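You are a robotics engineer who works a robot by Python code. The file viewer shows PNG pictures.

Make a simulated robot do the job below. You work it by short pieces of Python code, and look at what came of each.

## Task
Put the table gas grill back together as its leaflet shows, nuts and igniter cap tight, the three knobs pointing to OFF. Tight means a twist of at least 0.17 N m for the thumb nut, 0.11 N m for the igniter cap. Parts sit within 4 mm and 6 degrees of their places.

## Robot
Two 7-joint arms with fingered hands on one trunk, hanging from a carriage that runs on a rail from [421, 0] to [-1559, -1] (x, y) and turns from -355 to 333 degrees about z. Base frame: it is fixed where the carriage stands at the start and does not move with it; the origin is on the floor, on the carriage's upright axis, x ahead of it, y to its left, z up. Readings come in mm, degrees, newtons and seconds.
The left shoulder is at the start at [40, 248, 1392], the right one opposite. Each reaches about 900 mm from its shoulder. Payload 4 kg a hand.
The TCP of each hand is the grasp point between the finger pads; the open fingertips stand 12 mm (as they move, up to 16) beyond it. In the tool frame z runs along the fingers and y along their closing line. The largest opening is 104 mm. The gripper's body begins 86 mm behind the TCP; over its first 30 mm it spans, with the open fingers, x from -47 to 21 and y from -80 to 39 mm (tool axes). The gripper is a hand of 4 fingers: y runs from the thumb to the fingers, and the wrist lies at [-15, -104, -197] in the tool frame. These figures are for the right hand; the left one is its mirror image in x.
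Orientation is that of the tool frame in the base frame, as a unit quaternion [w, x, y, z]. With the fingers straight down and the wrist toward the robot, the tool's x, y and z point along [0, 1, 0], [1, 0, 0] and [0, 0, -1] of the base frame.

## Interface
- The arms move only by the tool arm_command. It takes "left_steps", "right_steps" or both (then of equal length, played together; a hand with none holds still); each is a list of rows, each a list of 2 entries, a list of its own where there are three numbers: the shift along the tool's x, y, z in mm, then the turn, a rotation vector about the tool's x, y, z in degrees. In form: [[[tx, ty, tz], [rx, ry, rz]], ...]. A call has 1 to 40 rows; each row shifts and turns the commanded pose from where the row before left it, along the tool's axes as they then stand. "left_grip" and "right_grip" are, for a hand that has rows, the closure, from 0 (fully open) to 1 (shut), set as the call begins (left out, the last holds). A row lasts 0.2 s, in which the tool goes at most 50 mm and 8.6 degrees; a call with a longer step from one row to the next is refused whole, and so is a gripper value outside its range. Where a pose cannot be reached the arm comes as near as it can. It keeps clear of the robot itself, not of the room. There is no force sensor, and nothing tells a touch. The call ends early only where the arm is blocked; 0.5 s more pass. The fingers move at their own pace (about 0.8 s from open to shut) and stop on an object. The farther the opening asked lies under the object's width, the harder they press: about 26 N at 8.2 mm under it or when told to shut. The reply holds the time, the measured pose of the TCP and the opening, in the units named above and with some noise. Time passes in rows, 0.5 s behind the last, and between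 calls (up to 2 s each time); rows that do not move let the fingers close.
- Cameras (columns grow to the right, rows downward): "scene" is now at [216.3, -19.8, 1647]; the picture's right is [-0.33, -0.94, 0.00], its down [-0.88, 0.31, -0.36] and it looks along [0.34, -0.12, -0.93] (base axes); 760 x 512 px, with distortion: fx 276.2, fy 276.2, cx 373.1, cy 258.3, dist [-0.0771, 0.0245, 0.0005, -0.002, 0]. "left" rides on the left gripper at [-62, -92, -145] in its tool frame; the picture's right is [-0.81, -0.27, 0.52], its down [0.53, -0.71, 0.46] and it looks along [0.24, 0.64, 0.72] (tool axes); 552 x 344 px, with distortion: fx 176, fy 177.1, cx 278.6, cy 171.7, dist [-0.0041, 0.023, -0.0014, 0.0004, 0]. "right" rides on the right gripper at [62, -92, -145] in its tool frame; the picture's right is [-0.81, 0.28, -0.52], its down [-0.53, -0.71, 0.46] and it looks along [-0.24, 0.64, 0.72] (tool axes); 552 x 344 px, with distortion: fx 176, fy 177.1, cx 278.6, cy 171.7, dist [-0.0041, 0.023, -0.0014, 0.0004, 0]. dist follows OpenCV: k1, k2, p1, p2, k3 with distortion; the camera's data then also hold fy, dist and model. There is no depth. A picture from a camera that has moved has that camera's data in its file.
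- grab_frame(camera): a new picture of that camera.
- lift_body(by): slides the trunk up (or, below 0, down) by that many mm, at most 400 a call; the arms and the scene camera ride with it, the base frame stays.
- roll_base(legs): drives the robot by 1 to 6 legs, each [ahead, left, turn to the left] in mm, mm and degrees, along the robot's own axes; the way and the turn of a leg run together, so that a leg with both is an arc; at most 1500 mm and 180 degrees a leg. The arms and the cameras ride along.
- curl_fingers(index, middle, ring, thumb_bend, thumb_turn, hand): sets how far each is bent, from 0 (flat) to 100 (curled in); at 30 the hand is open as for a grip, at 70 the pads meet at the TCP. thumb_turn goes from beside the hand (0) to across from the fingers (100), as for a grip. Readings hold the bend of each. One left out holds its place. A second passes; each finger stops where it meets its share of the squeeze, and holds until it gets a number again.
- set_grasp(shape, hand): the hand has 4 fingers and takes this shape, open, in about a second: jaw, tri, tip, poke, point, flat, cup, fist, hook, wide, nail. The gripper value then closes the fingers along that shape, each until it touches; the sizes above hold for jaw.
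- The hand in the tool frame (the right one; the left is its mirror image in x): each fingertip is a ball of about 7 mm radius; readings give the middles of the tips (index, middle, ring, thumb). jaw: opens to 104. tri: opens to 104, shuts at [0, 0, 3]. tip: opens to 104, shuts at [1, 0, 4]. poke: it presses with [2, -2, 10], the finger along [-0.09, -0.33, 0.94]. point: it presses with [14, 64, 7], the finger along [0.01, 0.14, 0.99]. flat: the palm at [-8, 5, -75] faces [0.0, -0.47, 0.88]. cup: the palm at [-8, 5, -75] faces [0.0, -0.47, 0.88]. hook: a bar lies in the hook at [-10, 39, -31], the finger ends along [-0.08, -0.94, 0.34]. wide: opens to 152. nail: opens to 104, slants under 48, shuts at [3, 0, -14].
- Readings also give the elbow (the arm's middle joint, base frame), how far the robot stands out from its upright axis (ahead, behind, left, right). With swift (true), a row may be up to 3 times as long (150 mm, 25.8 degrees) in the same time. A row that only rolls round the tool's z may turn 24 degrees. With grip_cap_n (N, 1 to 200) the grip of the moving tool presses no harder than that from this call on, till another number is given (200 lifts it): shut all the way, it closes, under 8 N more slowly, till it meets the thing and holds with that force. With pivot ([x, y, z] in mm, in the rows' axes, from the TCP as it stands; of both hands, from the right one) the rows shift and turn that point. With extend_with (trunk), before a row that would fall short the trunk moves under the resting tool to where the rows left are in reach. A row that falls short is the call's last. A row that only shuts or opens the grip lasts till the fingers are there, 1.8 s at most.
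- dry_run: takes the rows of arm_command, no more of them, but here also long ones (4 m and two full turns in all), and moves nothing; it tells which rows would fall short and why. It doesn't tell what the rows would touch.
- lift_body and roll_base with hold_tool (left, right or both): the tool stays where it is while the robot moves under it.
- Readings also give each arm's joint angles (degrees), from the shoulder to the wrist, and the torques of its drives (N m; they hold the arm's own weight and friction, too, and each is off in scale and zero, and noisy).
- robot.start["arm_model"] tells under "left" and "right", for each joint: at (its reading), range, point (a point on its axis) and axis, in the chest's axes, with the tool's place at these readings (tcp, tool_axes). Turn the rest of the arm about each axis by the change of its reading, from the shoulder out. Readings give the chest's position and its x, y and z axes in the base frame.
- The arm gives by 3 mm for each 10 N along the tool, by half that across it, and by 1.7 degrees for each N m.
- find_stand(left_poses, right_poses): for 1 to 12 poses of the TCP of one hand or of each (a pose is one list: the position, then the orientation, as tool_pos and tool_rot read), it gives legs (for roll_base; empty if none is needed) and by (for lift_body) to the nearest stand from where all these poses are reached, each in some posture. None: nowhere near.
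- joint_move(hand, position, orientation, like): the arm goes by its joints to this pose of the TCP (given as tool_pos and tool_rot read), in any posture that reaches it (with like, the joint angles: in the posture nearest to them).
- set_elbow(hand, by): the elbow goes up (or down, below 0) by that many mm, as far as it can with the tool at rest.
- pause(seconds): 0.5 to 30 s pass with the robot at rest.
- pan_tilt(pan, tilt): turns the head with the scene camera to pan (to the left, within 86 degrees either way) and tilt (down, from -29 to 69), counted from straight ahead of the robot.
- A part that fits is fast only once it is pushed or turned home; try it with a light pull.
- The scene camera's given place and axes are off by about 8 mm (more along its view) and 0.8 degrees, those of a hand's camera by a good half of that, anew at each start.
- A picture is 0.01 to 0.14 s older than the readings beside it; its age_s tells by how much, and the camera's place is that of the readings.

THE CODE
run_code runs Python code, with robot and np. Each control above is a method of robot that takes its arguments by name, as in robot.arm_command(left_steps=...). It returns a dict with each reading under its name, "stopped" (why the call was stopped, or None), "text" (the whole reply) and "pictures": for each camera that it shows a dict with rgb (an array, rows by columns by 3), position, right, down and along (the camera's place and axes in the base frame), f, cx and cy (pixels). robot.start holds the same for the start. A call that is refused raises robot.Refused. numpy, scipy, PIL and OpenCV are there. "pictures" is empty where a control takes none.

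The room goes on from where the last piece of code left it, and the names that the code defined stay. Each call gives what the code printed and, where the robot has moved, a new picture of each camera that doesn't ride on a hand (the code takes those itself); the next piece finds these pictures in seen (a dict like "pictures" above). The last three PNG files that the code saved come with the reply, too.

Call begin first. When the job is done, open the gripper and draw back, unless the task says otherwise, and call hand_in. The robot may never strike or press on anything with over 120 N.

Request:
begin()

```text
The code runs in /workdir/runs/start0.
time: 0.0
left_tool_pos: [382.1, -68.0, 1137.7]
left_tool_rot: [-0.001, 0.707, 0.707, 0.0]
left_opening: 103.9
left_shape: jaw
left_bend: [30.0, 30.0, 30.0, 30.0, 97.0]
left_fingertips: [[-5.4, 58.2, 2.3], [11.5, 59.1, 4.6], [28.1, 59.6, -0.1], [-0.2, -59.4, 1.5]]
left_joint angles: [20.1, -6.9, -54.0, 120.8, -19.5, -114.8, 43.8]
left_joint torques: [9.4, -7.74, 1.64, 5.79, -0.39, 0.53, -0.03]
left_elbow: [167.9, 185.3, 1097.5]
right_tool_pos: [352.9, -413.3, 1111.4]
right_tool_rot: [0.0, 0.707, 0.707, 0.0]
right_opening: 103.8
right_shape: jaw
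right_bend: [30.0, 30.0, 30.0, 30.0, 97.0]
right_fingertips: [[6.1, 57.9, 2.5], [-10.9, 59.6, 4.0], [-27.8, 59.0, -0.6], [0.1, -58.7, 2.0]]
right_joint angles: [-40.7, 43.9, 40.4, 140.6, 51.3, -73.0, 14.5]
right_joint torques: [2.24, 10.37, 8.8, 3.05, -0.12, 0.67, 0.04]
right_elbow: [-84.8, -488.2, 1206.8]
trunk travel left (down, up): [-514.0, 249.0]
robot x, y, heading: [0.2, 2.5, -0.3]
stands out: [459.0, 156.0, 311.0, 565.0]
chest position: [0.5, 0.1, 1391.9]
chest axes: [[1.0, 0.0, 0.0], [0.0, 1.0, 0.0], [0.0, 0.0, 1.0]]
head pan, tilt: [-19.4, 68.8]
at 0 s; pictures: scene
```

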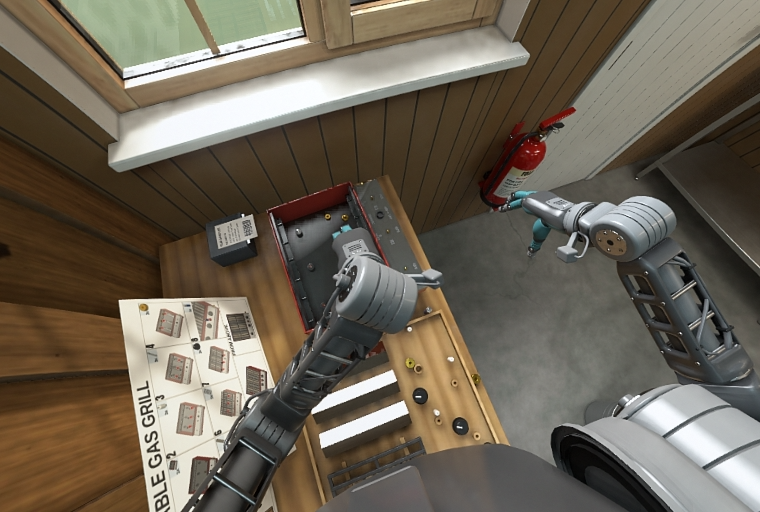

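```python
import json, os
print(os.getcwd(), os.listdir('.'))
for k,v in robot.start.items():
    if k in('pictures',): 
        for c,p in v.items(): print(c,{kk:(vv if kk!='rgb' else vv.shape) for kk,vv in p.items()})
    elif k!='text': print(k, v)
print([m for m in dir(robot) if not m.startswith('_')])
from PIL import Image
def save(p,name,scale=1):
    im=Image.fromarray(p['rgb'] if isinstance(p,dict) else p)
    if scale!=1: im=im.resize((int(im.width*scale),int(im.height*scale)),Image.LANCZOS)
    im.save(name)
for c in('left','right'):
    r=robot.grab_frame(camera=c)
    save(r['pictures'][c],c+'.png',2)
    print({kk:(vv if kk!='rgb' else vv.shape) for kk,vv in r['pictures'][c].items()})
print(r['text'])
```

```text
/workdir/runs/start0 ['now.json', '.link', '.new', '.mark', '.shown', 'printed.txt', 'pics']
stopped None
time 0.0
left_tool_pos [382.1, -68.0, 1137.7]
left_tool_rot [-0.001, 0.707, 0.707, 0.0]
left_opening 103.9
left_shape jaw
left_bend [30.0, 30.0, 30.0, 30.0, 97.0]
left_fingertips [[-5.4, 58.2, 2.3], [11.5, 59.1, 4.6], [28.1, 59.6, -0.1], [-0.2, -59.4, 1.5]]
left_joint angles [20.1, -6.9, -54.0, 120.8, -19.5, -114.8, 43.8]
left_joint torques [9.4, -7.74, 1.64, 5.79, -0.39, 0.53, -0.03]
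left_elbow [167.9, 185.3, 1097.5]
right_tool_pos [352.9, -413.3, 1111.4]
right_tool_rot [0.0, 0.707, 0.707, 0.0]
right_opening 103.8
right_shape jaw
right_bend [30.0, 30.0, 30.0, 30.0, 97.0]
right_fingertips [[6.1, 57.9, 2.5], [-10.9, 59.6, 4.0], [-27.8, 59.0, -0.6], [0.1, -58.7, 2.0]]
right_joint angles [-40.7, 43.9, 40.4, 140.6, 51.3, -73.0, 14.5]
right_joint torques [2.24, 10.37, 8.8, 3.05, -0.12, 0.67, 0.04]
right_elbow [-84.8, -488.2, 1206.8]
trunk travel left (down, up) [-514.0, 249.0]
robot x, y, heading [0.2, 2.5, -0.3]
stands out [459.0, 156.0, 311.0, 565.0]
chest position [0.5, 0.1, 1391.9]
chest axes [[1.0, 0.0, 0.0], [0.0, 1.0, 0.0], [0.0, 0.0, 1.0]]
head pan, tilt [-19.4, 68.8]
scene {'position': array([ 216.3,  -19.8, 1647. ]), 'right': array([-0.3315, -0.9434,  0.    ]), 'down': array([-0.8793,  0.309 , -0.3624]), 'along': array([ 0.3419, -0.1201, -0.932 ]), 'f': 276.2, 'cx': 373.1, 'cy': 258.3, 'fy': 276.2, 'dist': array([-0.0771,  0.0245,  0.0005, -0.002 ,  0.    ]), 'model': 'radial', 'age_s': 0.067, 'rgb': (512, 760, 3)}
right {'position': array([ 261.8, -349.6, 1254.8]), 'right': array([ 0.2751, -0.8117,  0.5152]), 'down': array([-0.7132, -0.5317, -0.4568]), 'along': array([ 0.6446, -0.2417, -0.7252]), 'f': 176.0, 'cx': 278.6, 'cy': 171.7, 'fy': 177.1, 'dist': array([-0.0041,  0.023 , -0.0014,  0.0004,  0.    ]), 'model': 'radial', 'age_s': 0.095, 'rgb': (344, 552, 3)}
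left {'position': array([ 291.8, -129.9, 1282.5]), 'right': array([-0.2729, -0.8107, -0.5179]), 'down': array([-0.7136,  0.5316, -0.4562]), 'along': array([ 0.6453,  0.2451, -0.7236]), 'f': 176.0, 'cx': 278.6, 'cy': 171.7, 'fy': 177.1, 'dist': array([-0.0041,  0.023 , -0.0014,  0.0004,  0.    ]), 'model': 'radial', 'age_s': 0.08, 'rgb': (344, 552, 3)}
arm_model {'left': {'at': [20.08, -6.94, -54.03, 120.82, -19.55, -114.85, 43.8], 'range': [[-66.0, 170.0], [-23.0, 147.0], [-147.0, 147.0], [2.0, 144.0], [-164.0, 164.0], [-115.0, 115.0], [-172.0, 172.0]], 'point': [[40.0, 176.5, 0.0], [40.0, 248.3, 0.0], [73.2, 236.5, -90.7], [166.5, 184.3, -293.5], [214.1, 97.8, -231.4], [278.7, -52.3, -57.0], [311.8, -52.3, -100.9]], 'axis': [[0.0, -1.0, 0.0], [0.9392, 0.0, 0.3433], [-0.3408, 0.1209, 0.9324], [-0.7846, -0.583, -0.2112], [-0.2703, 0.628, -0.7298], [-0.5526, -0.7219, -0.4166], [-0.6019, -0.0001, 0.7986]], 'slides': [False, False, False, False, False, False, False], 'tcp': [383.1, -67.3, -254.2], 'tool_axes': [[-0.0002, 1.0, 0.0], [1.0, 0.0002, 0.0001], [0.0001, 0.0, -1.0]]}, 'right': {'at': [-40.69, 43.88, 40.4, 140.64, 51.25, -73.0, 14.52], 'range': [[-66.0, 170.0], [-23.0, 147.0], [-147.0, 147.0], [2.0, 144.0], [-164.0, 164.0], [-115.0, 115.0], [-172.0, 172.0]], 'point': [[40.0, -176.5, 0.0], [40.0, -248.3, 0.0], [-5.7, -315.7, -53.2], [-85.7, -487.6, -182.1], [28.8, -485.2, -160.1], [247.5, -427.9, -82.7], [280.6, -427.9, -126.6]], 'axis': [[0.0, -1.0, 0.0], [-0.7582, 0.0, 0.652], [-0.47, -0.6932, -0.5465], [-0.1473, -0.5489, 0.8228], [0.9153, 0.2397, 0.3238], [0.2002, -0.9681, 0.1507], [0.6018, 0.0001, -0.7986]], 'slides': [False, False, False, False, False, False, False], 'tcp': [352.0, -412.9, -279.9], 'tool_axes': [[0.0, 1.0, 0.0002], [1.0, 0.0, 0.0], [0.0, 0.0002,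 -1.0]]}}
['Refused', 'start']
{'position': array([ 291.8, -129.9, 1282.5]), 'right': array([-0.2729, -0.8107, -0.5179]), 'down': array([-0.7136,  0.5316, -0.4562]), 'along': array([ 0.6453,  0.2451, -0.7236]), 'f': 176.0, 'cx': 278.6, 'cy': 171.7, 'fy': 177.1, 'dist': array([-0.0041,  0.023 , -0.0014,  0.0004,  0.    ]), 'model': 'radial', 'age_s': 0.08, 'rgb': (344, 552, 3)}
{'position': array([ 261.8, -349.6, 1254.8]), 'right': array([ 0.2751, -0.8117,  0.5152]), 'down': array([-0.7132, -0.5317, -0.4568]), 'along': array([ 0.6446, -0.2417, -0.7252]), 'f': 176.0, 'cx': 278.6, 'cy': 171.7, 'fy': 177.1, 'dist': array([-0.0041,  0.023 , -0.0014,  0.0004,  0.    ]), 'model': 'radial', 'age_s': 0.095, 'rgb': (344, 552, 3)}
taken
at 0 s; pictures: left.png, right.png
```

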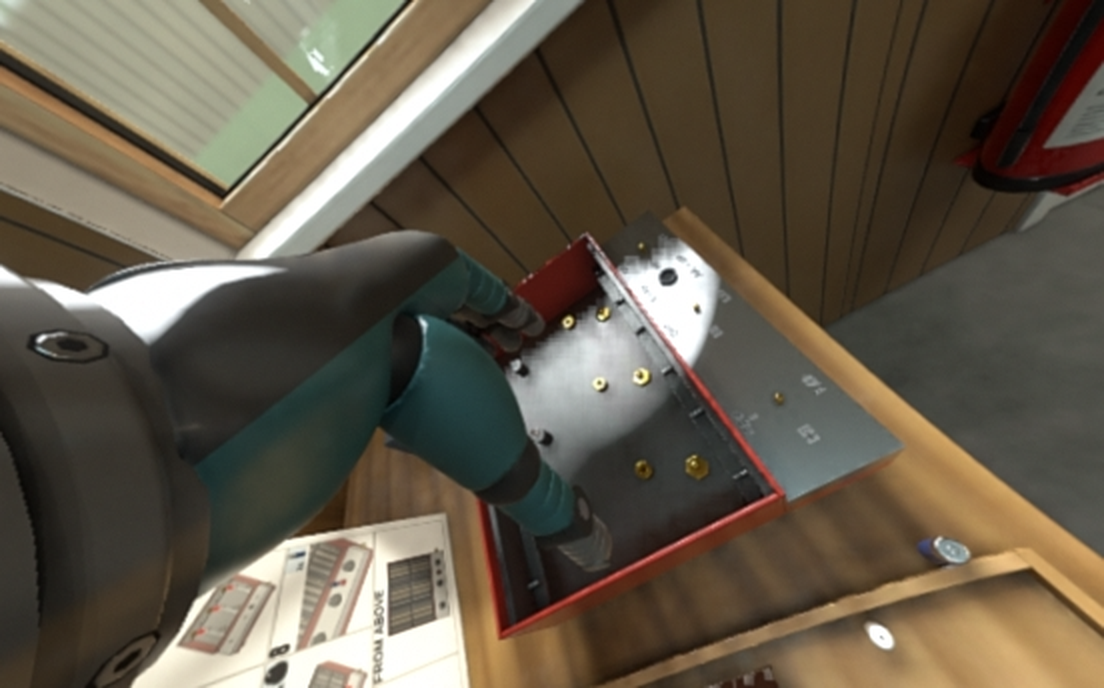

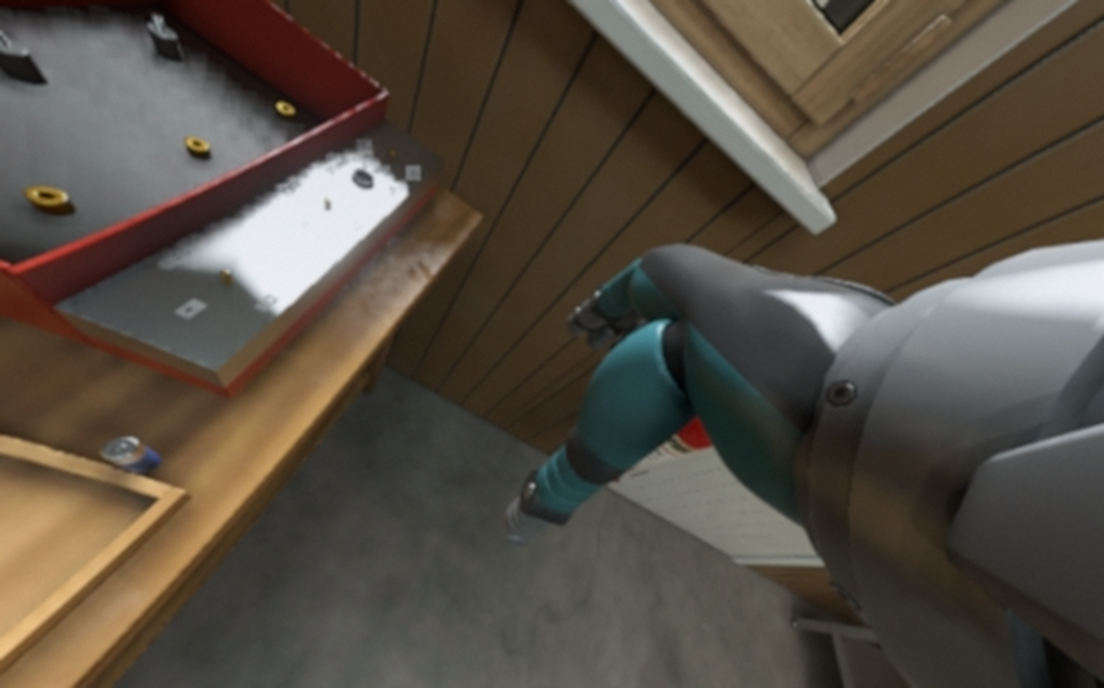

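```python
import cv2, time
from scipy.spatial.transform import Rotation as Rot
np.set_printoptions(precision=1, suppress=True, linewidth=160)
S={'r':robot.start}
def upd(r):
    if 'left_tool_pos' in r: S['r']=r
    if r.get('stopped'): print('STOPPED:',r['stopped'])
    return r
def q2R(q): return Rot.from_quat([q[1],q[2],q[3],q[0]]).as_matrix()
def R2q(R):
    q=Rot.from_matrix(R).as_quat(); return [float(q[3]),float(q[0]),float(q[1]),float(q[2])]
def pose(h):
    r=S['r']; return np.array(r[h+'_tool_pos'],float), q2R(r[h+'_tool_rot'])
def Kof(p): return np.array([[p['f'],0,p['cx']],[0,p['fy'],p['cy']],[0,0,1.]])
def Rc(p): return np.array([p['right'],p['down'],p['along']]).T
def ray(p,uv):
    uv=np.array(uv,float).reshape(-1,1,2)
    n=cv2.undistortPointsIter(uv,Kof(p),np.array(p['dist'],float),None,None,(cv2.TERM_CRITERIA_COUNT|cv2.TERM_CRITERIA_EPS,100,1e-9)).reshape(-1,2)
    d=np.c_[n,np.ones(len(n))]@Rc(p).T
    d/=np.linalg.norm(d,axis=1)[:,None]
    return d
def onz(p,uv,z):
    d=ray(p,uv); o=np.array(p['position']); t=(z-o[2])/d[:,2]
    return np.squeeze(o+d*t[:,None])
def proj(p,X):
    X=np.array(X,float).reshape(-1,3); c=(X-p['position'])@Rc(p)
    x=c[:,0]/c[:,2]; y=c[:,1]/c[:,2]; k1,k2,p1,p2,k3=p['dist']; r2=x*x+y*y
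    f=1+k1*r2+k2*r2**2+k3*r2**3
    xd=x*f+2*p1*x*y+p2*(r2+2*x*x); yd=y*f+p1*(r2+2*y*y)+2*p2*x*y
    return np.squeeze(np.c_[p['f']*xd+p['cx'],p['fy']*yd+p['cy']])
def tri(obs):
    A=np.zeros((3,3));b=np.zeros(3)
    for p,uv in obs:
        d=ray(p,uv)[0];M=np.eye(3)-np.outer(d,d);A+=M;b+=M@p['position']
    X=np.linalg.solve(A,b)
    return X,[np.round(proj(p,X)-np.array(uv),1).tolist() for p,uv in obs]
def grab(c): return robot.grab_frame(camera=c)['pictures'][c]
ims=[]
for pan,tilt in[(80,60),(80,20),(30,69)]:
    r=upd(robot.pan_tilt(pan=pan,tilt=tilt)); p=grab('scene'); save(p,f's{pan}_{tilt}.png',1.5); ims.append(p)
print(r['text'])
```

```text
time: 5.2
left_tool_pos: [382.1, -68.0, 1137.7]
left_tool_rot: [-0.001, 0.707, 0.707, 0.0]
left_opening: 103.9
left_shape: jaw
left_bend: [30.0, 30.0, 30.0, 30.0, 97.0]
left_fingertips: [[-5.4, 58.2, 2.3], [11.5, 59.1, 4.6], [28.1, 59.6, -0.1], [-0.2, -59.4, 1.5]]
left_joint angles: [20.1, -6.9, -54.0, 120.8, -19.6, -114.8, 43.8]
left_joint torques: [8.92, -8.22, 1.85, 5.98, -0.41, 0.49, -0.04]
left_elbow: [167.9, 185.3, 1097.5]
right_tool_pos: [352.9, -413.3, 1111.3]
right_tool_rot: [0.0, 0.707, 0.707, 0.0]
right_opening: 103.8
right_shape: jaw
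right_bend: [30.0, 30.0, 30.0, 30.0, 97.0]
right_fingertips: [[6.1, 57.9, 2.5], [-10.9, 59.6, 4.0], [-27.8, 59.0, -0.6], [0.1, -58.7, 2.0]]
right_joint angles: [-40.7, 43.9, 40.4, 140.6, 51.3, -73.0, 14.5]
right_joint torques: [2.34, 9.95, 8.48, 3.32, -0.09, 0.69, 0.07]
right_elbow: [-84.8, -488.2, 1206.8]
trunk travel left (down, up): [-514.0, 249.0]
robot x, y, heading: [0.2, 2.5, -0.3]
stands out: [459.0, 156.0, 311.0, 565.0]
chest position: [0.5, 0.1, 1391.9]
chest axes: [[1.0, 0.0, 0.0], [0.0, 1.0, 0.0], [0.0, 0.0, 1.0]]
head pan, tilt: [30.0, 68.7]
at 5 s; pictures: scene, s80_60.png, s80_20.png, s30_69.png
```

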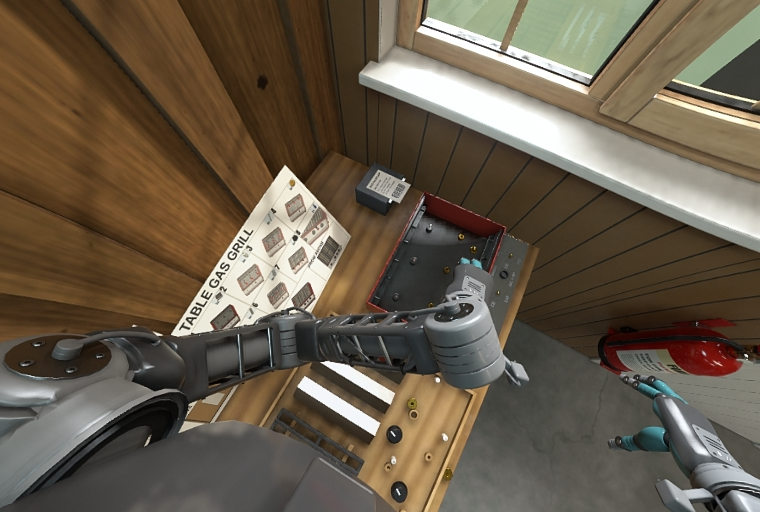

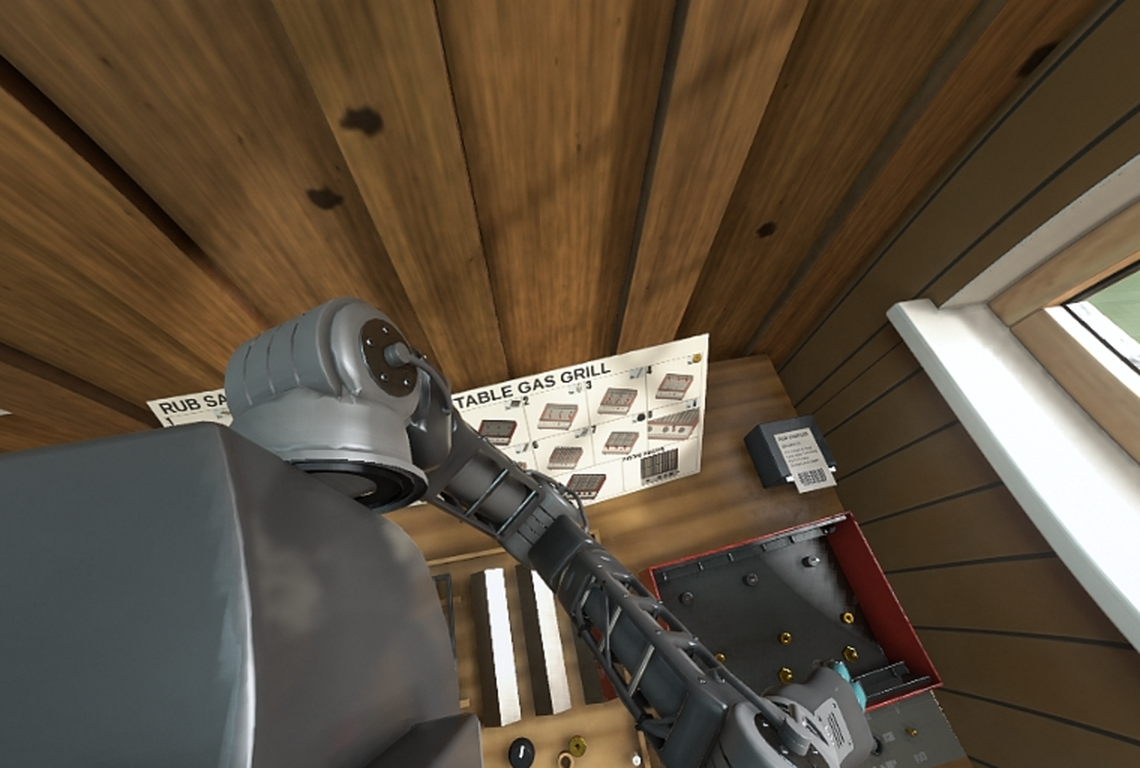

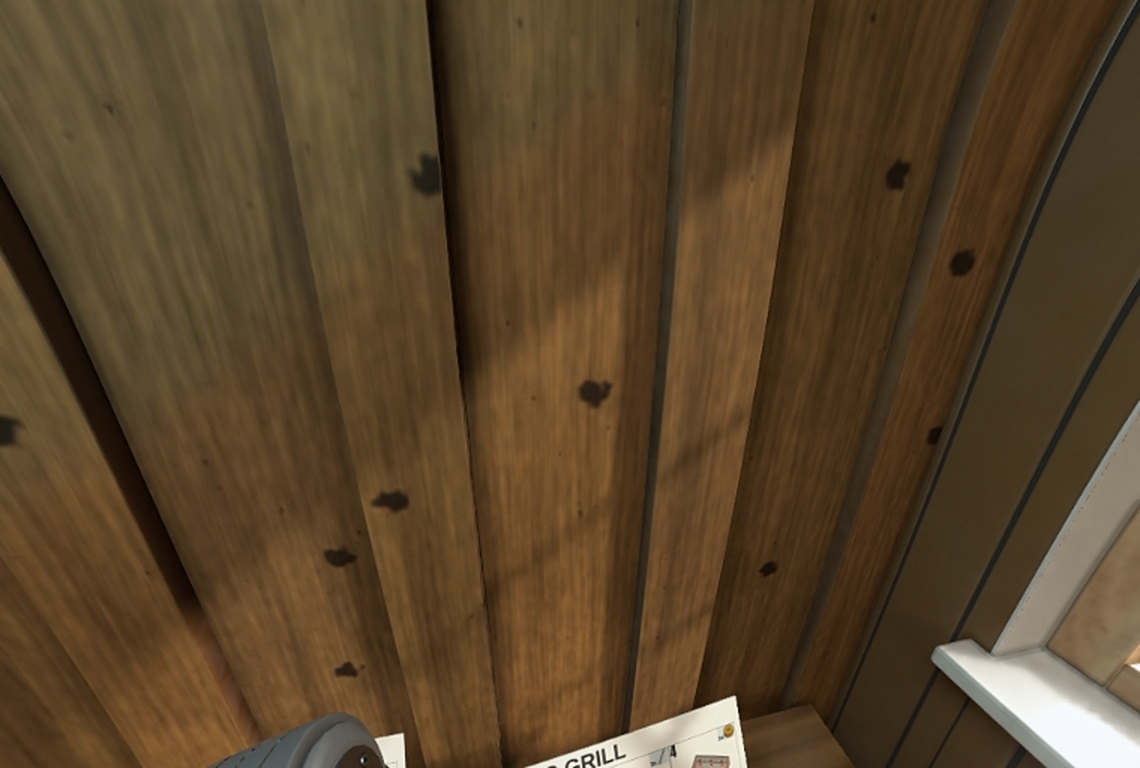

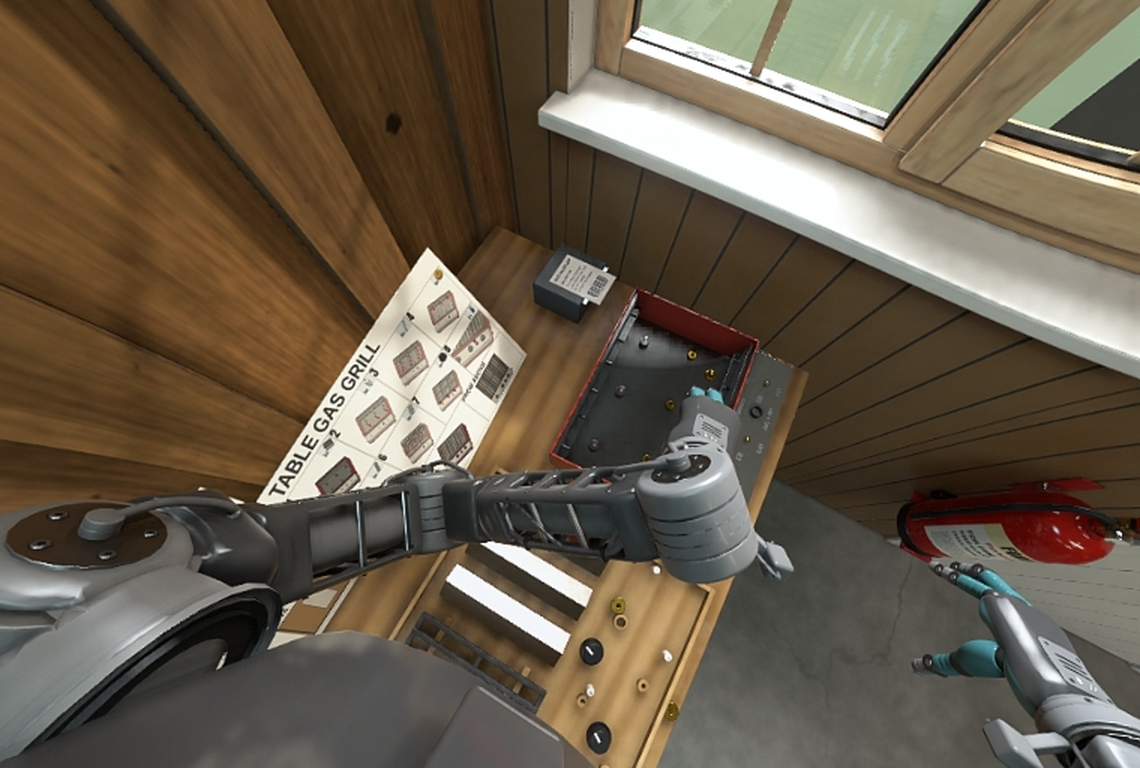

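```python
P0=robot.start['pictures']
print(tri([(P0['left'],(341,103.5)),(P0['right'],(241,107.5)),(P0['scene'],(388,175))]))
print('red corner far right',tri([(P0['left'],(293,117.5)),(P0['right'],(193.5,46)),(P0['scene'],(351,182)),(ims[2],(759/1.5,339/1.5)),(ims[0],(943/1.5,684/1.5))]))
print('red corner near right',tri([(P0['left'],(391.5,247)),(P0['right'],(6,135))]))
print('red far left',tri([(P0['scene'],(268,210)),(ims[2],(637/1.5,289/1.5)),(ims[0],(850/1.5,512/1.5))]))
print('leaflet top right',tri([(P0['scene'],(119,299)),(ims[2],(428/1.5,247/1.5)),(ims[0],(709/1.5,334/1.5))]))
print('leaflet bot right',tri([(P0['scene'],(247,297)),(ims[2],(527/1.5,353/1.5)),(ims[0],(701/1.5,473/1.5)),(P0['left'],(222.5,257))]))
print('table far left',tri([(P0['scene'],(160,246)),(ims[2],(498/1.5,225/1.5)),(ims[0],(769/1.5,355/1.5))]))
print('sill left',tri([(P0['scene'],(108,160)),(ims[2],(539/1.5,110/1.5)),(ims[0],(887/1.5,308/1.5))]))
for p in ims: print(p['position'])
```

```text
(array([ 788.8, -276.5,  841.9]), [[-0.6, 0.1], [1.6, -0.3], [-0.3, 1.7]])
red corner far right (array([ 712.1, -119.2,  965.6]), [[-0.1, 1.5], [0.2, 0.0], [-1.7, 2.4], [1.2, 1.9], [7.6, 1.7]])
red corner near right (array([ 337.1, -142.2,  974.3]), [[-1.4, -2.8], [-6.1, 1.7]])
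red far left (array([765.2, 147.4, 872.1]), [[0.8, 2.2], [0.7, 0.2], [2.2, -1.5]])
leaflet top right (array([ 523.7,  475.5, 1062.3]), [[-0.1, 1.6], [1.3, 0.9], [1.1, -1.5]])
leaflet bot right (array([503.5, 275.1, 866. ]), [[-2.5, 3.2], [0.6, 2.0], [2.7, 0.0], [0.3, -1.6]])
table far left (array([866.4, 606.9, 723.2]), [[-0.3, 1.0], [1.0, 1.0], [0.9, -1.2]])
sill left (array([ 819.3,  421.2, 1152.9]), [[1.8, 6.8], [0.7, 2.6], [8.5, -4.2]])
[ 172.5   70.7 1657. ]
[ 177.9  101.4 1720.7]
[ 211.8   30.  1647. ]
at 5 s; pictures: none, as the robot has not moved
```

```python
r=upd(robot.lift_body(by=150))
for pan,tilt in[(-86,45),(86,50)]:
    r=upd(robot.pan_tilt(pan=pan,tilt=tilt)); p=grab('scene'); save(p,f's{pan}_{tilt}.png',1.5); ims.append(p)
print(r['text'])
```

```text
time: 13.0
left_tool_pos: [383.1, -67.6, 1287.1]
left_tool_rot: [-0.001, 0.707, 0.707, 0.0]
left_opening: 103.9
left_shape: jaw
left_bend: [30.0, 30.0, 30.0, 30.0, 97.0]
left_fingertips: [[-5.4, 58.2, 2.3], [11.5, 59.1, 4.6], [28.1, 59.6, -0.1], [-0.2, -59.4, 1.5]]
left_joint angles: [20.0, -7.0, -54.0, 120.8, -19.6, -114.8, 43.8]
left_joint torques: [9.16, -7.76, 1.78, 5.8, -0.36, 0.48, 0.03]
left_elbow: [164.3, 184.1, 1248.7]
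right_tool_pos: [351.4, -412.7, 1262.2]
right_tool_rot: [0.0, 0.707, 0.707, 0.0]
right_opening: 103.8
right_shape: jaw
right_bend: [30.0, 30.0, 30.0, 30.0, 97.0]
right_fingertips: [[6.1, 57.9, 2.5], [-10.9, 59.6, 4.0], [-27.8, 59.0, -0.6], [0.1, -58.7, 2.0]]
right_joint angles: [-40.8, 43.9, 40.5, 140.7, 51.3, -73.0, 14.6]
right_joint torques: [2.36, 10.4, 8.79, 3.19, -0.1, 0.69, 0.08]
right_elbow: [-84.0, -485.7, 1361.0]
trunk travel left (down, up): [-664.0, 99.0]
robot x, y, heading: [0.2, 2.5, -0.3]
stands out: [459.0, 156.0, 311.0, 565.0]
chest position: [0.3, 0.0, 1541.3]
chest axes: [[1.0, 0.0, 0.0], [0.0, 1.0, 0.0], [0.0, 0.0, 1.0]]
head pan, tilt: [85.8, 49.9]
at 13 s; pictures: scene, s-86_45.png, s86_50.png
```

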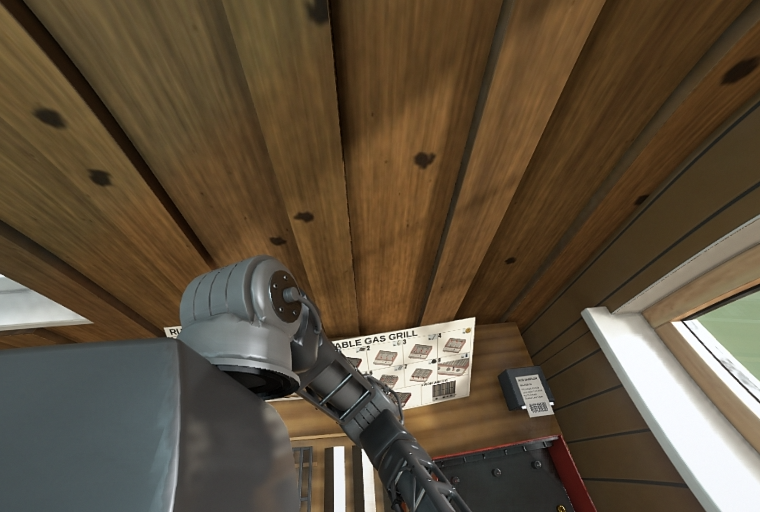

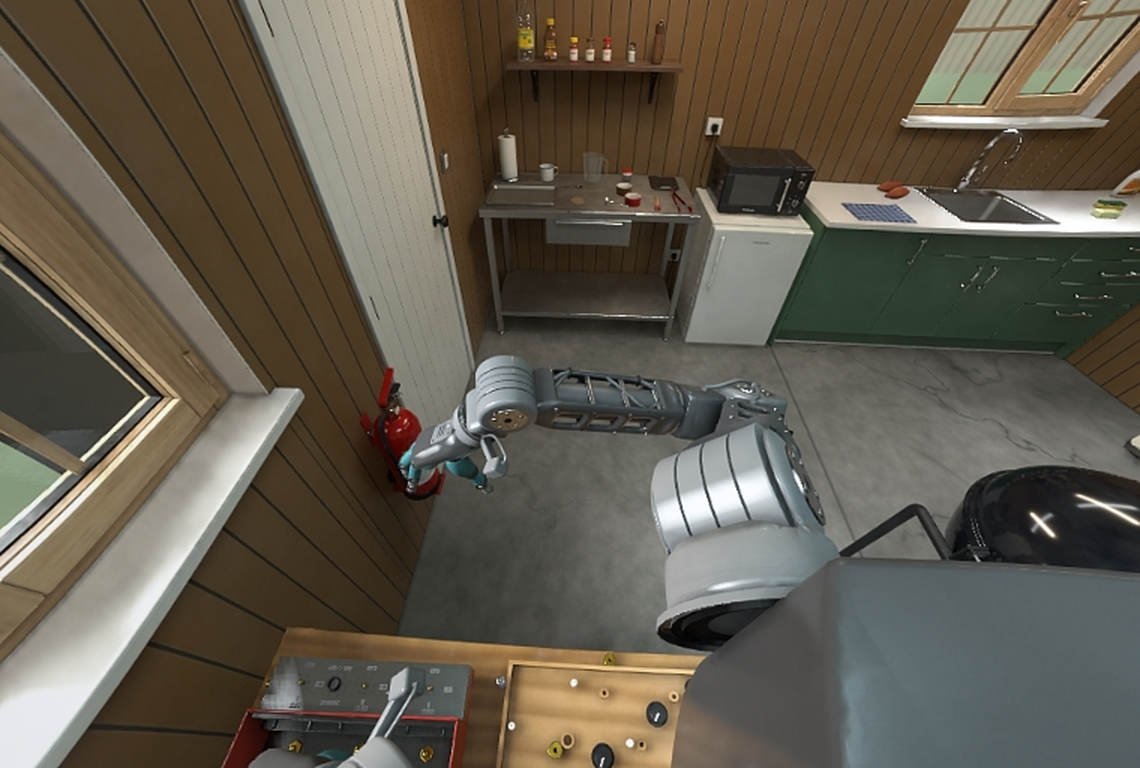

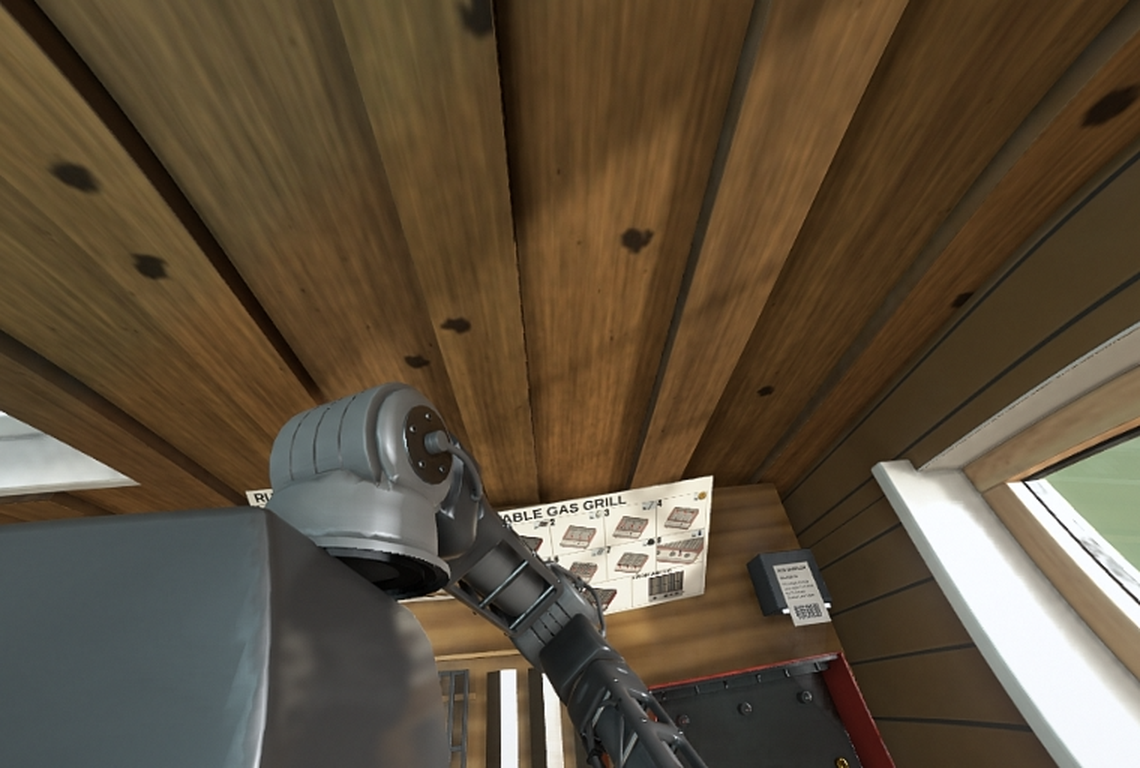

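```python
r=upd(robot.pan_tilt(pan=0,tilt=69))
r=upd(robot.roll_base(legs=[[-380,0,0]]))
print(r['text'])
p=grab('scene'); ims.append(p); save(p,'a.png',2)
```

```text
time: 17.7
left_tool_pos: [7.5, -68.4, 1287.7]
left_tool_rot: [-0.001, 0.708, 0.706, 0.0]
left_opening: 103.9
left_shape: jaw
left_bend: [30.0, 30.0, 30.0, 30.0, 97.0]
left_fingertips: [[-5.4, 58.2, 2.3], [11.5, 59.1, 4.6], [28.1, 59.6, -0.1], [-0.2, -59.4, 1.5]]
left_joint angles: [20.0, -6.9, -54.0, 120.8, -19.6, -114.8, 43.8]
left_joint torques: [9.23, -8.12, 1.84, 6.01, -0.39, 0.5, 0.0]
left_elbow: [-208.2, 186.6, 1249.9]
right_tool_pos: [-24.2, -413.4, 1260.8]
right_tool_rot: [0.0, 0.707, 0.707, 0.0]
right_opening: 103.8
right_shape: jaw
right_bend: [30.0, 30.0, 30.0, 30.0, 97.0]
right_fingertips: [[6.1, 57.9, 2.5], [-10.9, 59.6, 4.0], [-27.8, 59.0, -0.6], [0.1, -58.7, 2.0]]
right_joint angles: [-40.8, 43.9, 40.5, 140.7, 51.3, -73.0, 14.6]
right_joint torques: [2.41, 10.47, 8.42, 3.13, -0.12, 0.65, 0.08]
right_elbow: [-463.0, -488.6, 1362.1]
trunk travel left (down, up): [-663.0, 100.0]
robot x, y, heading: [-376.7, 0.8, -0.3]
stands out: [459.0, 156.0, 311.0, 565.0]
chest position: [-375.6, -0.3, 1540.7]
chest axes: [[1.0, -0.0014, 0.0], [0.0014, 1.0, 0.0002], [0.0, -0.0002, 1.0]]
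head pan, tilt: [0.0, 68.8]
at 18 s; pictures: scene, a.png
```

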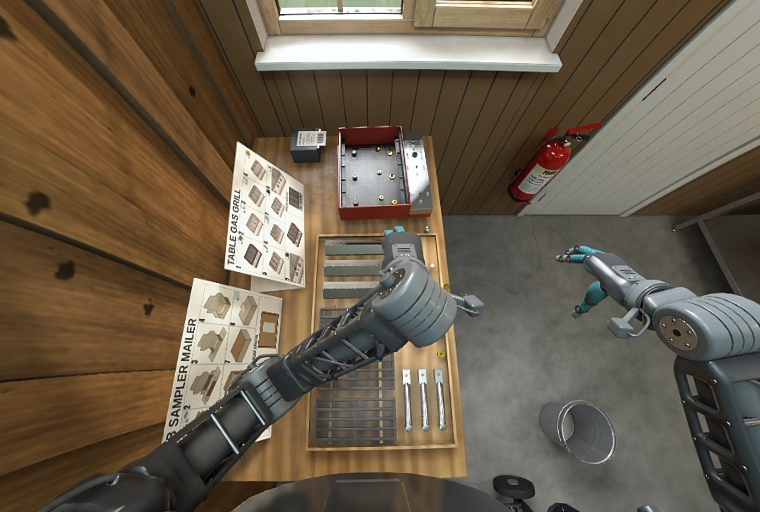

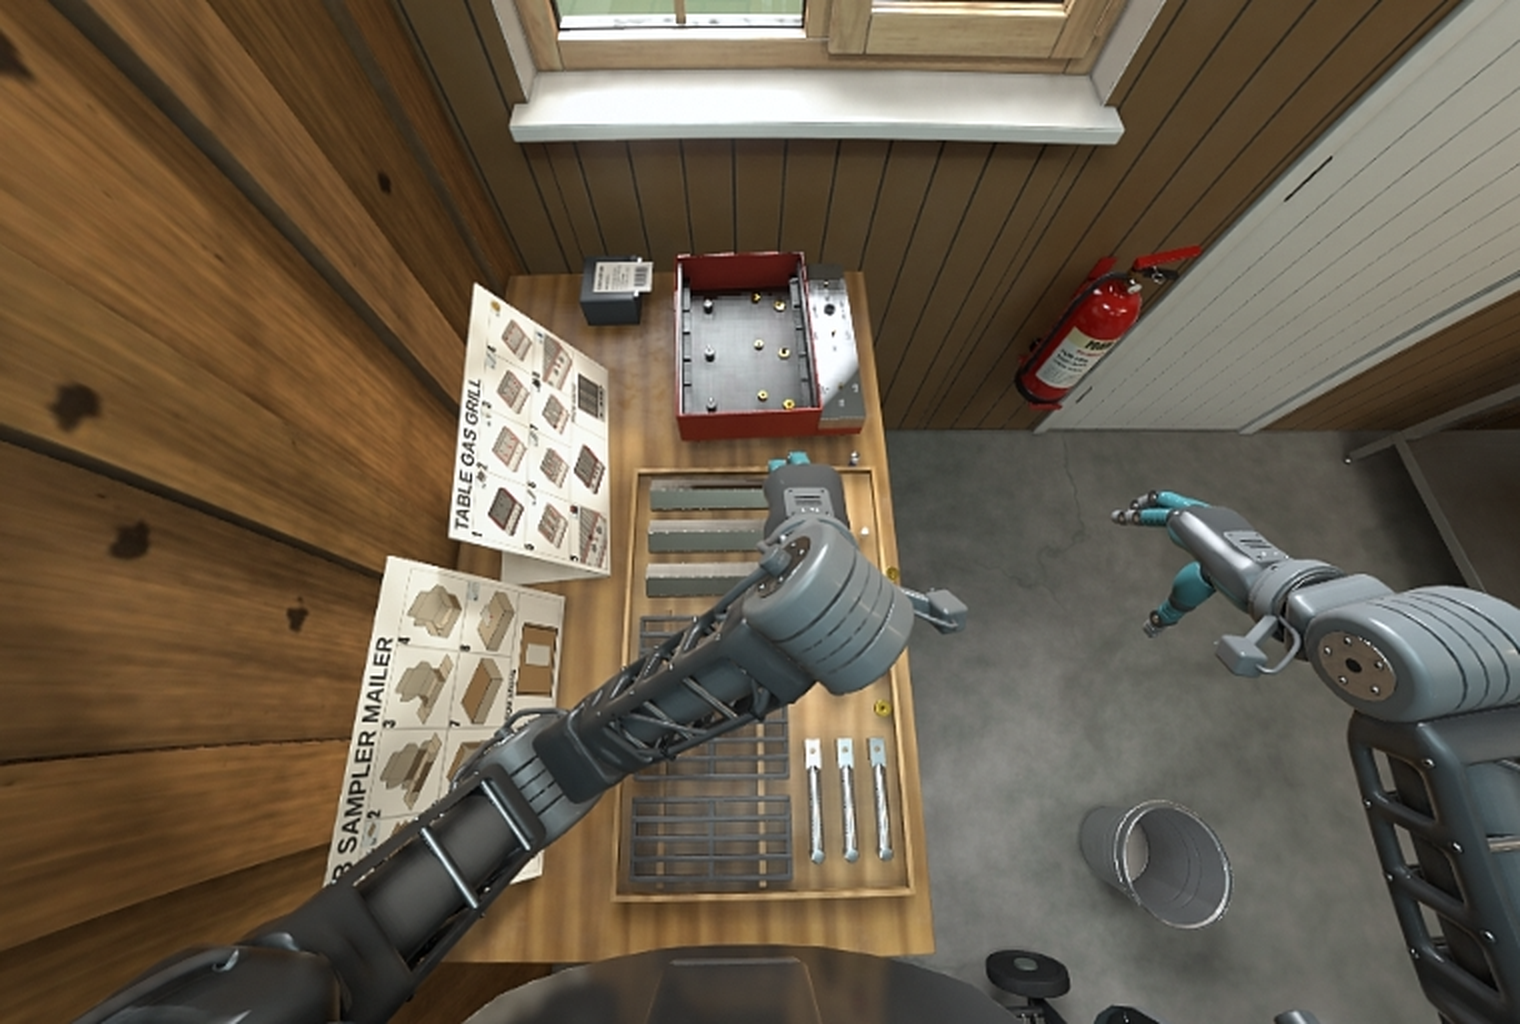

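```python
def Rz(a): return Rot.from_euler('z',a,degrees=True).as_matrix()
def Rx(a): return Rot.from_euler('x',a,degrees=True).as_matrix()
def Ry(a): return Rot.from_euler('y',a,degrees=True).as_matrix()
R0=np.array([[0,1,0],[1,0,0],[0,0,-1.]]).T
def down(yaw=0,pitch=0,roll=0):
    # yaw about base z; pitch>0: fingers tip toward tool +y ; roll about tool y
    return Rz(yaw)@R0@Rx(-pitch)@Ry(roll)
def mkrows(p0,Ra,wps,step=30,astep=7):
    rows=[];p=np.array(p0,float);R=Ra.copy()
    for (p1,R1) in wps:
        p1=np.array(p1,float)
        if R1 is None: R1=R
        rv=Rot.from_matrix(R.T@R1).as_rotvec()
        n=max(1,int(np.ceil(np.linalg.norm(p1-p)/step-1e-9)),int(np.ceil(np.degrees(np.linalg.norm(rv))/astep-1e-9)))
        dp=(p1-p)/n; dR=Rot.from_rotvec(rv/n).as_matrix()
        for i in range(n):
            rows.append([[float(x) for x in R.T@dp],[float(x) for x in np.degrees(rv/n)]])
            R=R@dR
        p=p1
    return rows
def brief(h):
    r=S['r'];p,R=pose(h)
    print(h,'t',r['time'],'pos',p,'yaw %.1f'%np.degrees(np.arctan2(R[1,1],R[0,1])),'z',np.round(R[:,2],3).tolist(),'open',r[h+'_opening'],'q',r[h+'_joint angles'],'elb',r[h+'_elbow'])
def send(h,rows,**kw):
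    r=None
    for i in range(0,len(rows),40):
        a={h+'_steps':rows[i:i+40]}
        for k,v in kw.items():
            if v is None: continue
            a[(h+'_grip') if k=='grip' else k]=v
        r=upd(robot.arm_command(**a))
        if r.get('stopped'): break
    return r
def move(h,p=None,R=None,step=30,astep=7,via=[],quiet=False,**kw):
    p0,Ra=pose(h)
    if p is None: p=p0
    rows=mkrows(p0,Ra,list(via)+[(p,R)],step,astep)
    r=send(h,rows,**kw)
    if not quiet: brief(h)
    return r
def dry(h,p,R,via=[]):
    p0,Ra=pose(h)
    rows=mkrows(p0,Ra,list(via)+[(p,R)],100,20)
    r=robot.dry_run(**{h+'_steps':rows}); return r['text']
print(dry('left',[0,260,1300],down(0)))
print(dry('left',[0,260,1250],down(-20,20)))
```

```text
left hand would fall short: row 3, 4 (row 3: joint 4, 6 at its end (1 is at the shoulder); short by 66.0 mm and 0.0 degrees; the last pose is in reach with the trunk moved by -200.0 mm; with extend_with the robot looks for a place from which the rows are in reach)
left fingertips at the last pose, as now bent (base frame): [[57.0, 255.0, 1296.0], [58.0, 272.0, 1295.0], [59.0, 289.0, 1299.0], [-60.0, 261.0, 1297.0]]
left hand would fall short: row 2, 3, 4 (row 2: joint 4 at its end (1 is at the shoulder); short by 25.0 mm and 2.0 degrees; the last pose is in reach with the trunk moved by 50.0 mm; with extend_with the robot looks for a place from which the rows are in reach)
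left fingertips at the last pose, as now bent (base frame): [[49.0, 236.0, 1266.0], [56.0, 252.0, 1266.0], [61.0, 268.0, 1270.0], [-53.0, 279.0, 1227.0]]
at 18 s; pictures: scene
```

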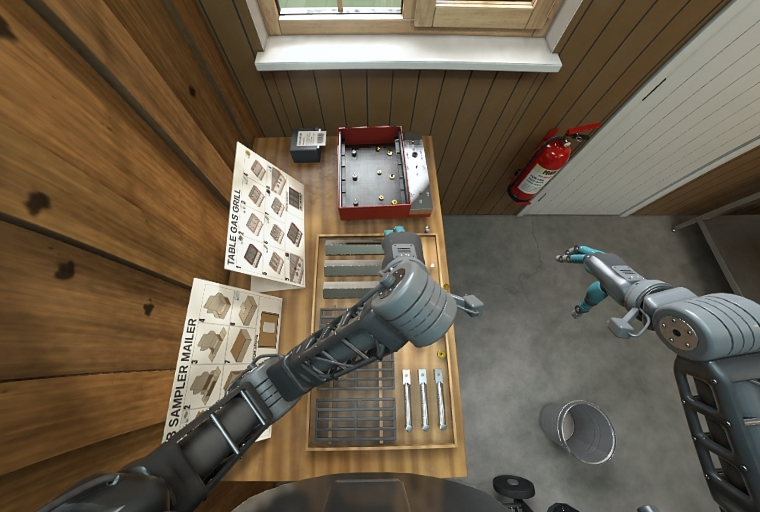

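```python
from scipy.optimize import least_squares
AM=robot.start['arm_model']
def fk_chest(h,q):
    m=AM[h];R=np.eye(3);t=np.zeros(3);pts=[]
    for i in range(7):
        a=np.array(m['axis'][i]);a=a/np.linalg.norm(a);p=np.array(m['point'][i])
        pts.append(R@p+t)
        Ri=Rot.from_rotvec(a*np.radians(q[i]-m['at'][i])).as_matrix()
        t=t+R@(p-Ri@p);R=R@Ri
    return R@np.array(m['tcp'])+t, R@np.array(m['tool_axes']).T, np.array(pts)
def chest():
    r=S['r'];return np.array(r['chest position']),np.array(r['chest axes']).T
def fk(h,q,ch=None):
    c,C=ch or chest();p,R,pts=fk_chest(h,q);return C@p+c,C@R,pts@C.T+c
for h in('left','right'):
    p,R,pts=fk(h,S['r'][h+'_joint angles']);print(p,pose(h)[0]);print(pts)
    print(np.linalg.norm(pts[3]-pts[1]),np.linalg.norm(pts[5]-pts[3]))
    print(fk_chest(h,[0]*7)[2], fk_chest(h,[0]*7)[0],np.round(fk_chest(h,[0]*7)[1],2))
def ik(h,p,R,q0=None,ch=None,w=0.02,elb=None):
    rg=np.array(AM[h]['range']);q0=np.array(q0 if q0 is not None else S['r'][h+'_joint angles'],float)
    q0=np.clip(q0,rg[:,0]+.5,rg[:,1]-.5)
    def f(q):
        pp,RR,pts=fk(h,q,ch)
        mid=(q-rg.mean(1))/((rg[:,1]-rg[:,0])/2)
        return np.r_[pp-p,np.degrees(Rot.from_matrix(R.T@RR).as_rotvec())*3,w*(q-q0)*0.3,mid**5*1.0]
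    s=least_squares(f,q0,bounds=(rg[:,0],rg[:,1]))
    pp,RR,pts=fk(h,s.x,ch)
    return s.x,np.linalg.norm(s.fun[:6]),pts
for p,R in[([100,260,1250],down(0)),([100,260,1300],down(0,30)),([100,260,1350],down(0,50))]:
    q,e,pts=ik('left',np.array(p),R);print(q,round(e,1),pts[3]); print(dry('left',p,R)[:300])
```

```text
[   7.5  -67.7 1285.8] [   7.5  -68.4 1287.7]
[[-335.4  176.1 1540.7]
 [-335.3  247.9 1540.7]
 [-302.2  236.2 1450. ]
 [-209.2  184.1 1247. ]
 [-161.6   97.5 1309. ]
 [ -96.8  -52.8 1483.1]
 [ -63.7  -52.8 1439.2]]
325.9455821167867 352.8467155740265
[[  40.   176.5    0. ]
 [  40.   248.3    0. ]
 [  40.   248.3  -97.3]
 [  70.8  248.2 -324.5]
 [  40.   248.2 -437. ]
 [  40.   248.2 -676. ]
 [  40.   248.2 -731. ]] [   4.7  233.2 -896.3] [[ 0.   0.8 -0.6]
 [ 1.  -0.   0. ]
 [-0.  -0.6 -0.8]]
[ -24.5 -413.6 1260.9] [ -24.2 -413.4 1260.8]
[[-335.8 -176.9 1540.7]
 [-335.9 -248.7 1540.7]
 [-381.8 -316.  1487.5]
 [-462.3 -487.8 1358.9]
 [-347.8 -485.6 1380.8]
 [-129.  -428.5 1458.1]
 [ -95.9 -428.5 1414.2]]
325.922604756698 352.79871643538496
[[  40.  -176.5    0. ]
 [  40.  -248.3    0. ]
 [  40.  -248.3  -97.3]
 [  70.8 -248.3 -324.5]
 [  40.1 -248.3 -437. ]
 [  40.1 -248.2 -675.9]
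 [  40.1 -248.2 -730.9]] [   4.8 -233.3 -896.3] [[ 0.   0.8 -0.6]
 [ 1.  -0.   0. ]
 [ 0.  -0.6 -0.8]]
[  8.6  41.3 -13.1 129.5  27.2 -87.8  33.6] 0.0 [-268.3  456.8 1299.6]
every row is in reach
left fingertips at the last pose, as now bent (base frame): [[157.0, 255.0, 1246.0], [158.0, 272.0, 1245.0], [159.0, 289.0, 1249.0], [40.0, 261.0, 1247.0]]
[-14.2  26.8  -0.3 142.6   4.1 -60.5  24.6] 0.0 [-376.5  394.1 1252.3]
left hand would fall short: row 4 (row 4: joint 4 at its end (1 is at the shoulder); short by 86.0 mm and 8.0 degrees; another posture of the arm reaches the last pose; with extend_with the robot looks for a place from which the rows are in reach)
left fingertips at the last pose, as now bent (base 
[-23.   16.5   3.  144.   -4.9 -34.   20.7] 6.0 [-428.3  341.8 1242.8]
left hand would fall short: row 2, 3, 4 (row 2: joint 4 at its end (1 is at the shoulder); short by 5.0 mm and 1.0 degrees; the last pose is in reach with the trunk moved by 50.0 mm; with extend_with the robot looks for a place from which the rows are in reach)
left fingertips at the last pose, as n
at 18 s; pictures: scene
```

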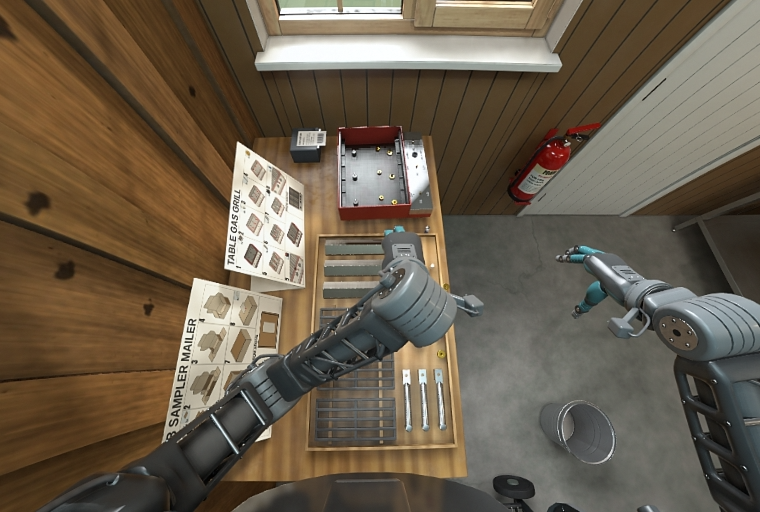

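```python
p=ims[-1]
print(onz(p,[(255,138),(431,136),(466,476),(220,480),(319,234),(437,234),(456,448),(307,450)],850))
move('left',[120,80,1280],down(0,10))
move('left',[170,200,1280],down(0,15))
p=grab('left');save(p,'l.png',2)
```

```text
[[ 798.7  536.3  850. ]
 [ 804.8 -264.7  850. ]
 [-472.3 -272.2  850. ]
 [-483.   445.6  850. ]
 [ 309.4  205.8  850. ]
 [ 309.1 -245.2  850. ]
 [-399.5 -248.8  850. ]
 [-402.1  196.4  850. ]]
left t 19.5 pos [ 119.9   81.7 1279.2] yaw -0.1 z [0.172, -0.0, -0.985] open 103.9 q [21.0, 16.5, -36.8, 125.9, -3.3, -95.7, 39.4] elb [-200.1, 324.2, 1254.8]
left t 21.0 pos [ 167.7  199.5 1280.8] yaw 0.0 z [0.259, -0.004, -0.966] open 103.9 q [15.5, 29.8, -21.3, 125.1, 9.1, -80.1, 33.6] elb [-234.0, 398.2, 1274.9]
at 21 s; pictures: scene, l.png
```

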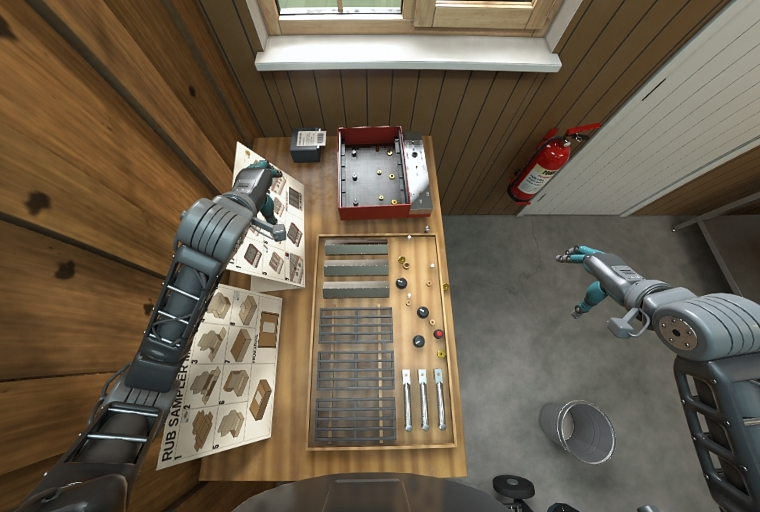

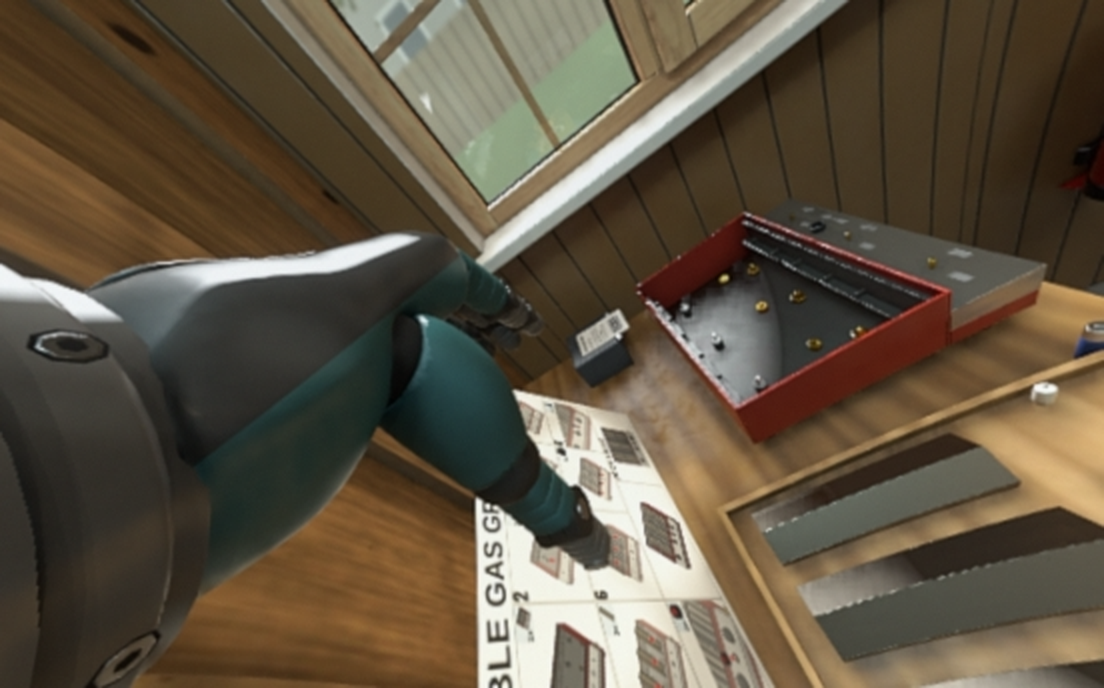

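```python
def crop(p,box,name,scale=4):
    im=Image.fromarray(p['rgb']).crop(box); im=im.resize((int(im.width*scale),int(im.height*scale)),Image.BICUBIC); im.save(name)
ps=seen['scene']; ims.append(ps)
crop(ps,(290,110,480,460),'a.png',4)
p=ims[-2]
for n,uv in[('TL',(224,269)),('TR',(238,142)),('BR',(304,184)),('BL',(305,287))]:
    print(n,onz(p,uv,1062 if n[0]=='T' else 860))
print(tri([(P0['scene'],(119,299)),(ims[2],(428/1.5,247/1.5)),(ims[0],(709/1.5,334/1.5)),(p,(237.5,141.5))]))
print(tri([(P0['scene'],(247,297)),(ims[2],(527/1.5,353/1.5)),(ims[0],(701/1.5,473/1.5)),(P0['left'],(222.5,257)),(p,(304,184))]))
```

```text
TL [  95.5  426.2 1062. ]
TR [ 568.   474.4 1062. ]
BR [533.1 282.3 860. ]
BL [ 98.1 238.7 860. ]
(array([ 481.9,  417.2, 1142.3]), [[-5.0, 3.1], [0.6, 0.2], [3.8, -0.5], [1.7, 2.1]])
(array([500.3, 269.8, 882.1]), [[-2.9, 2.3], [1.2, 1.4], [4.0, 0.2], [-2.4, -1.9], [1.1, 3.4]])
at 21 s; pictures: a.png
```

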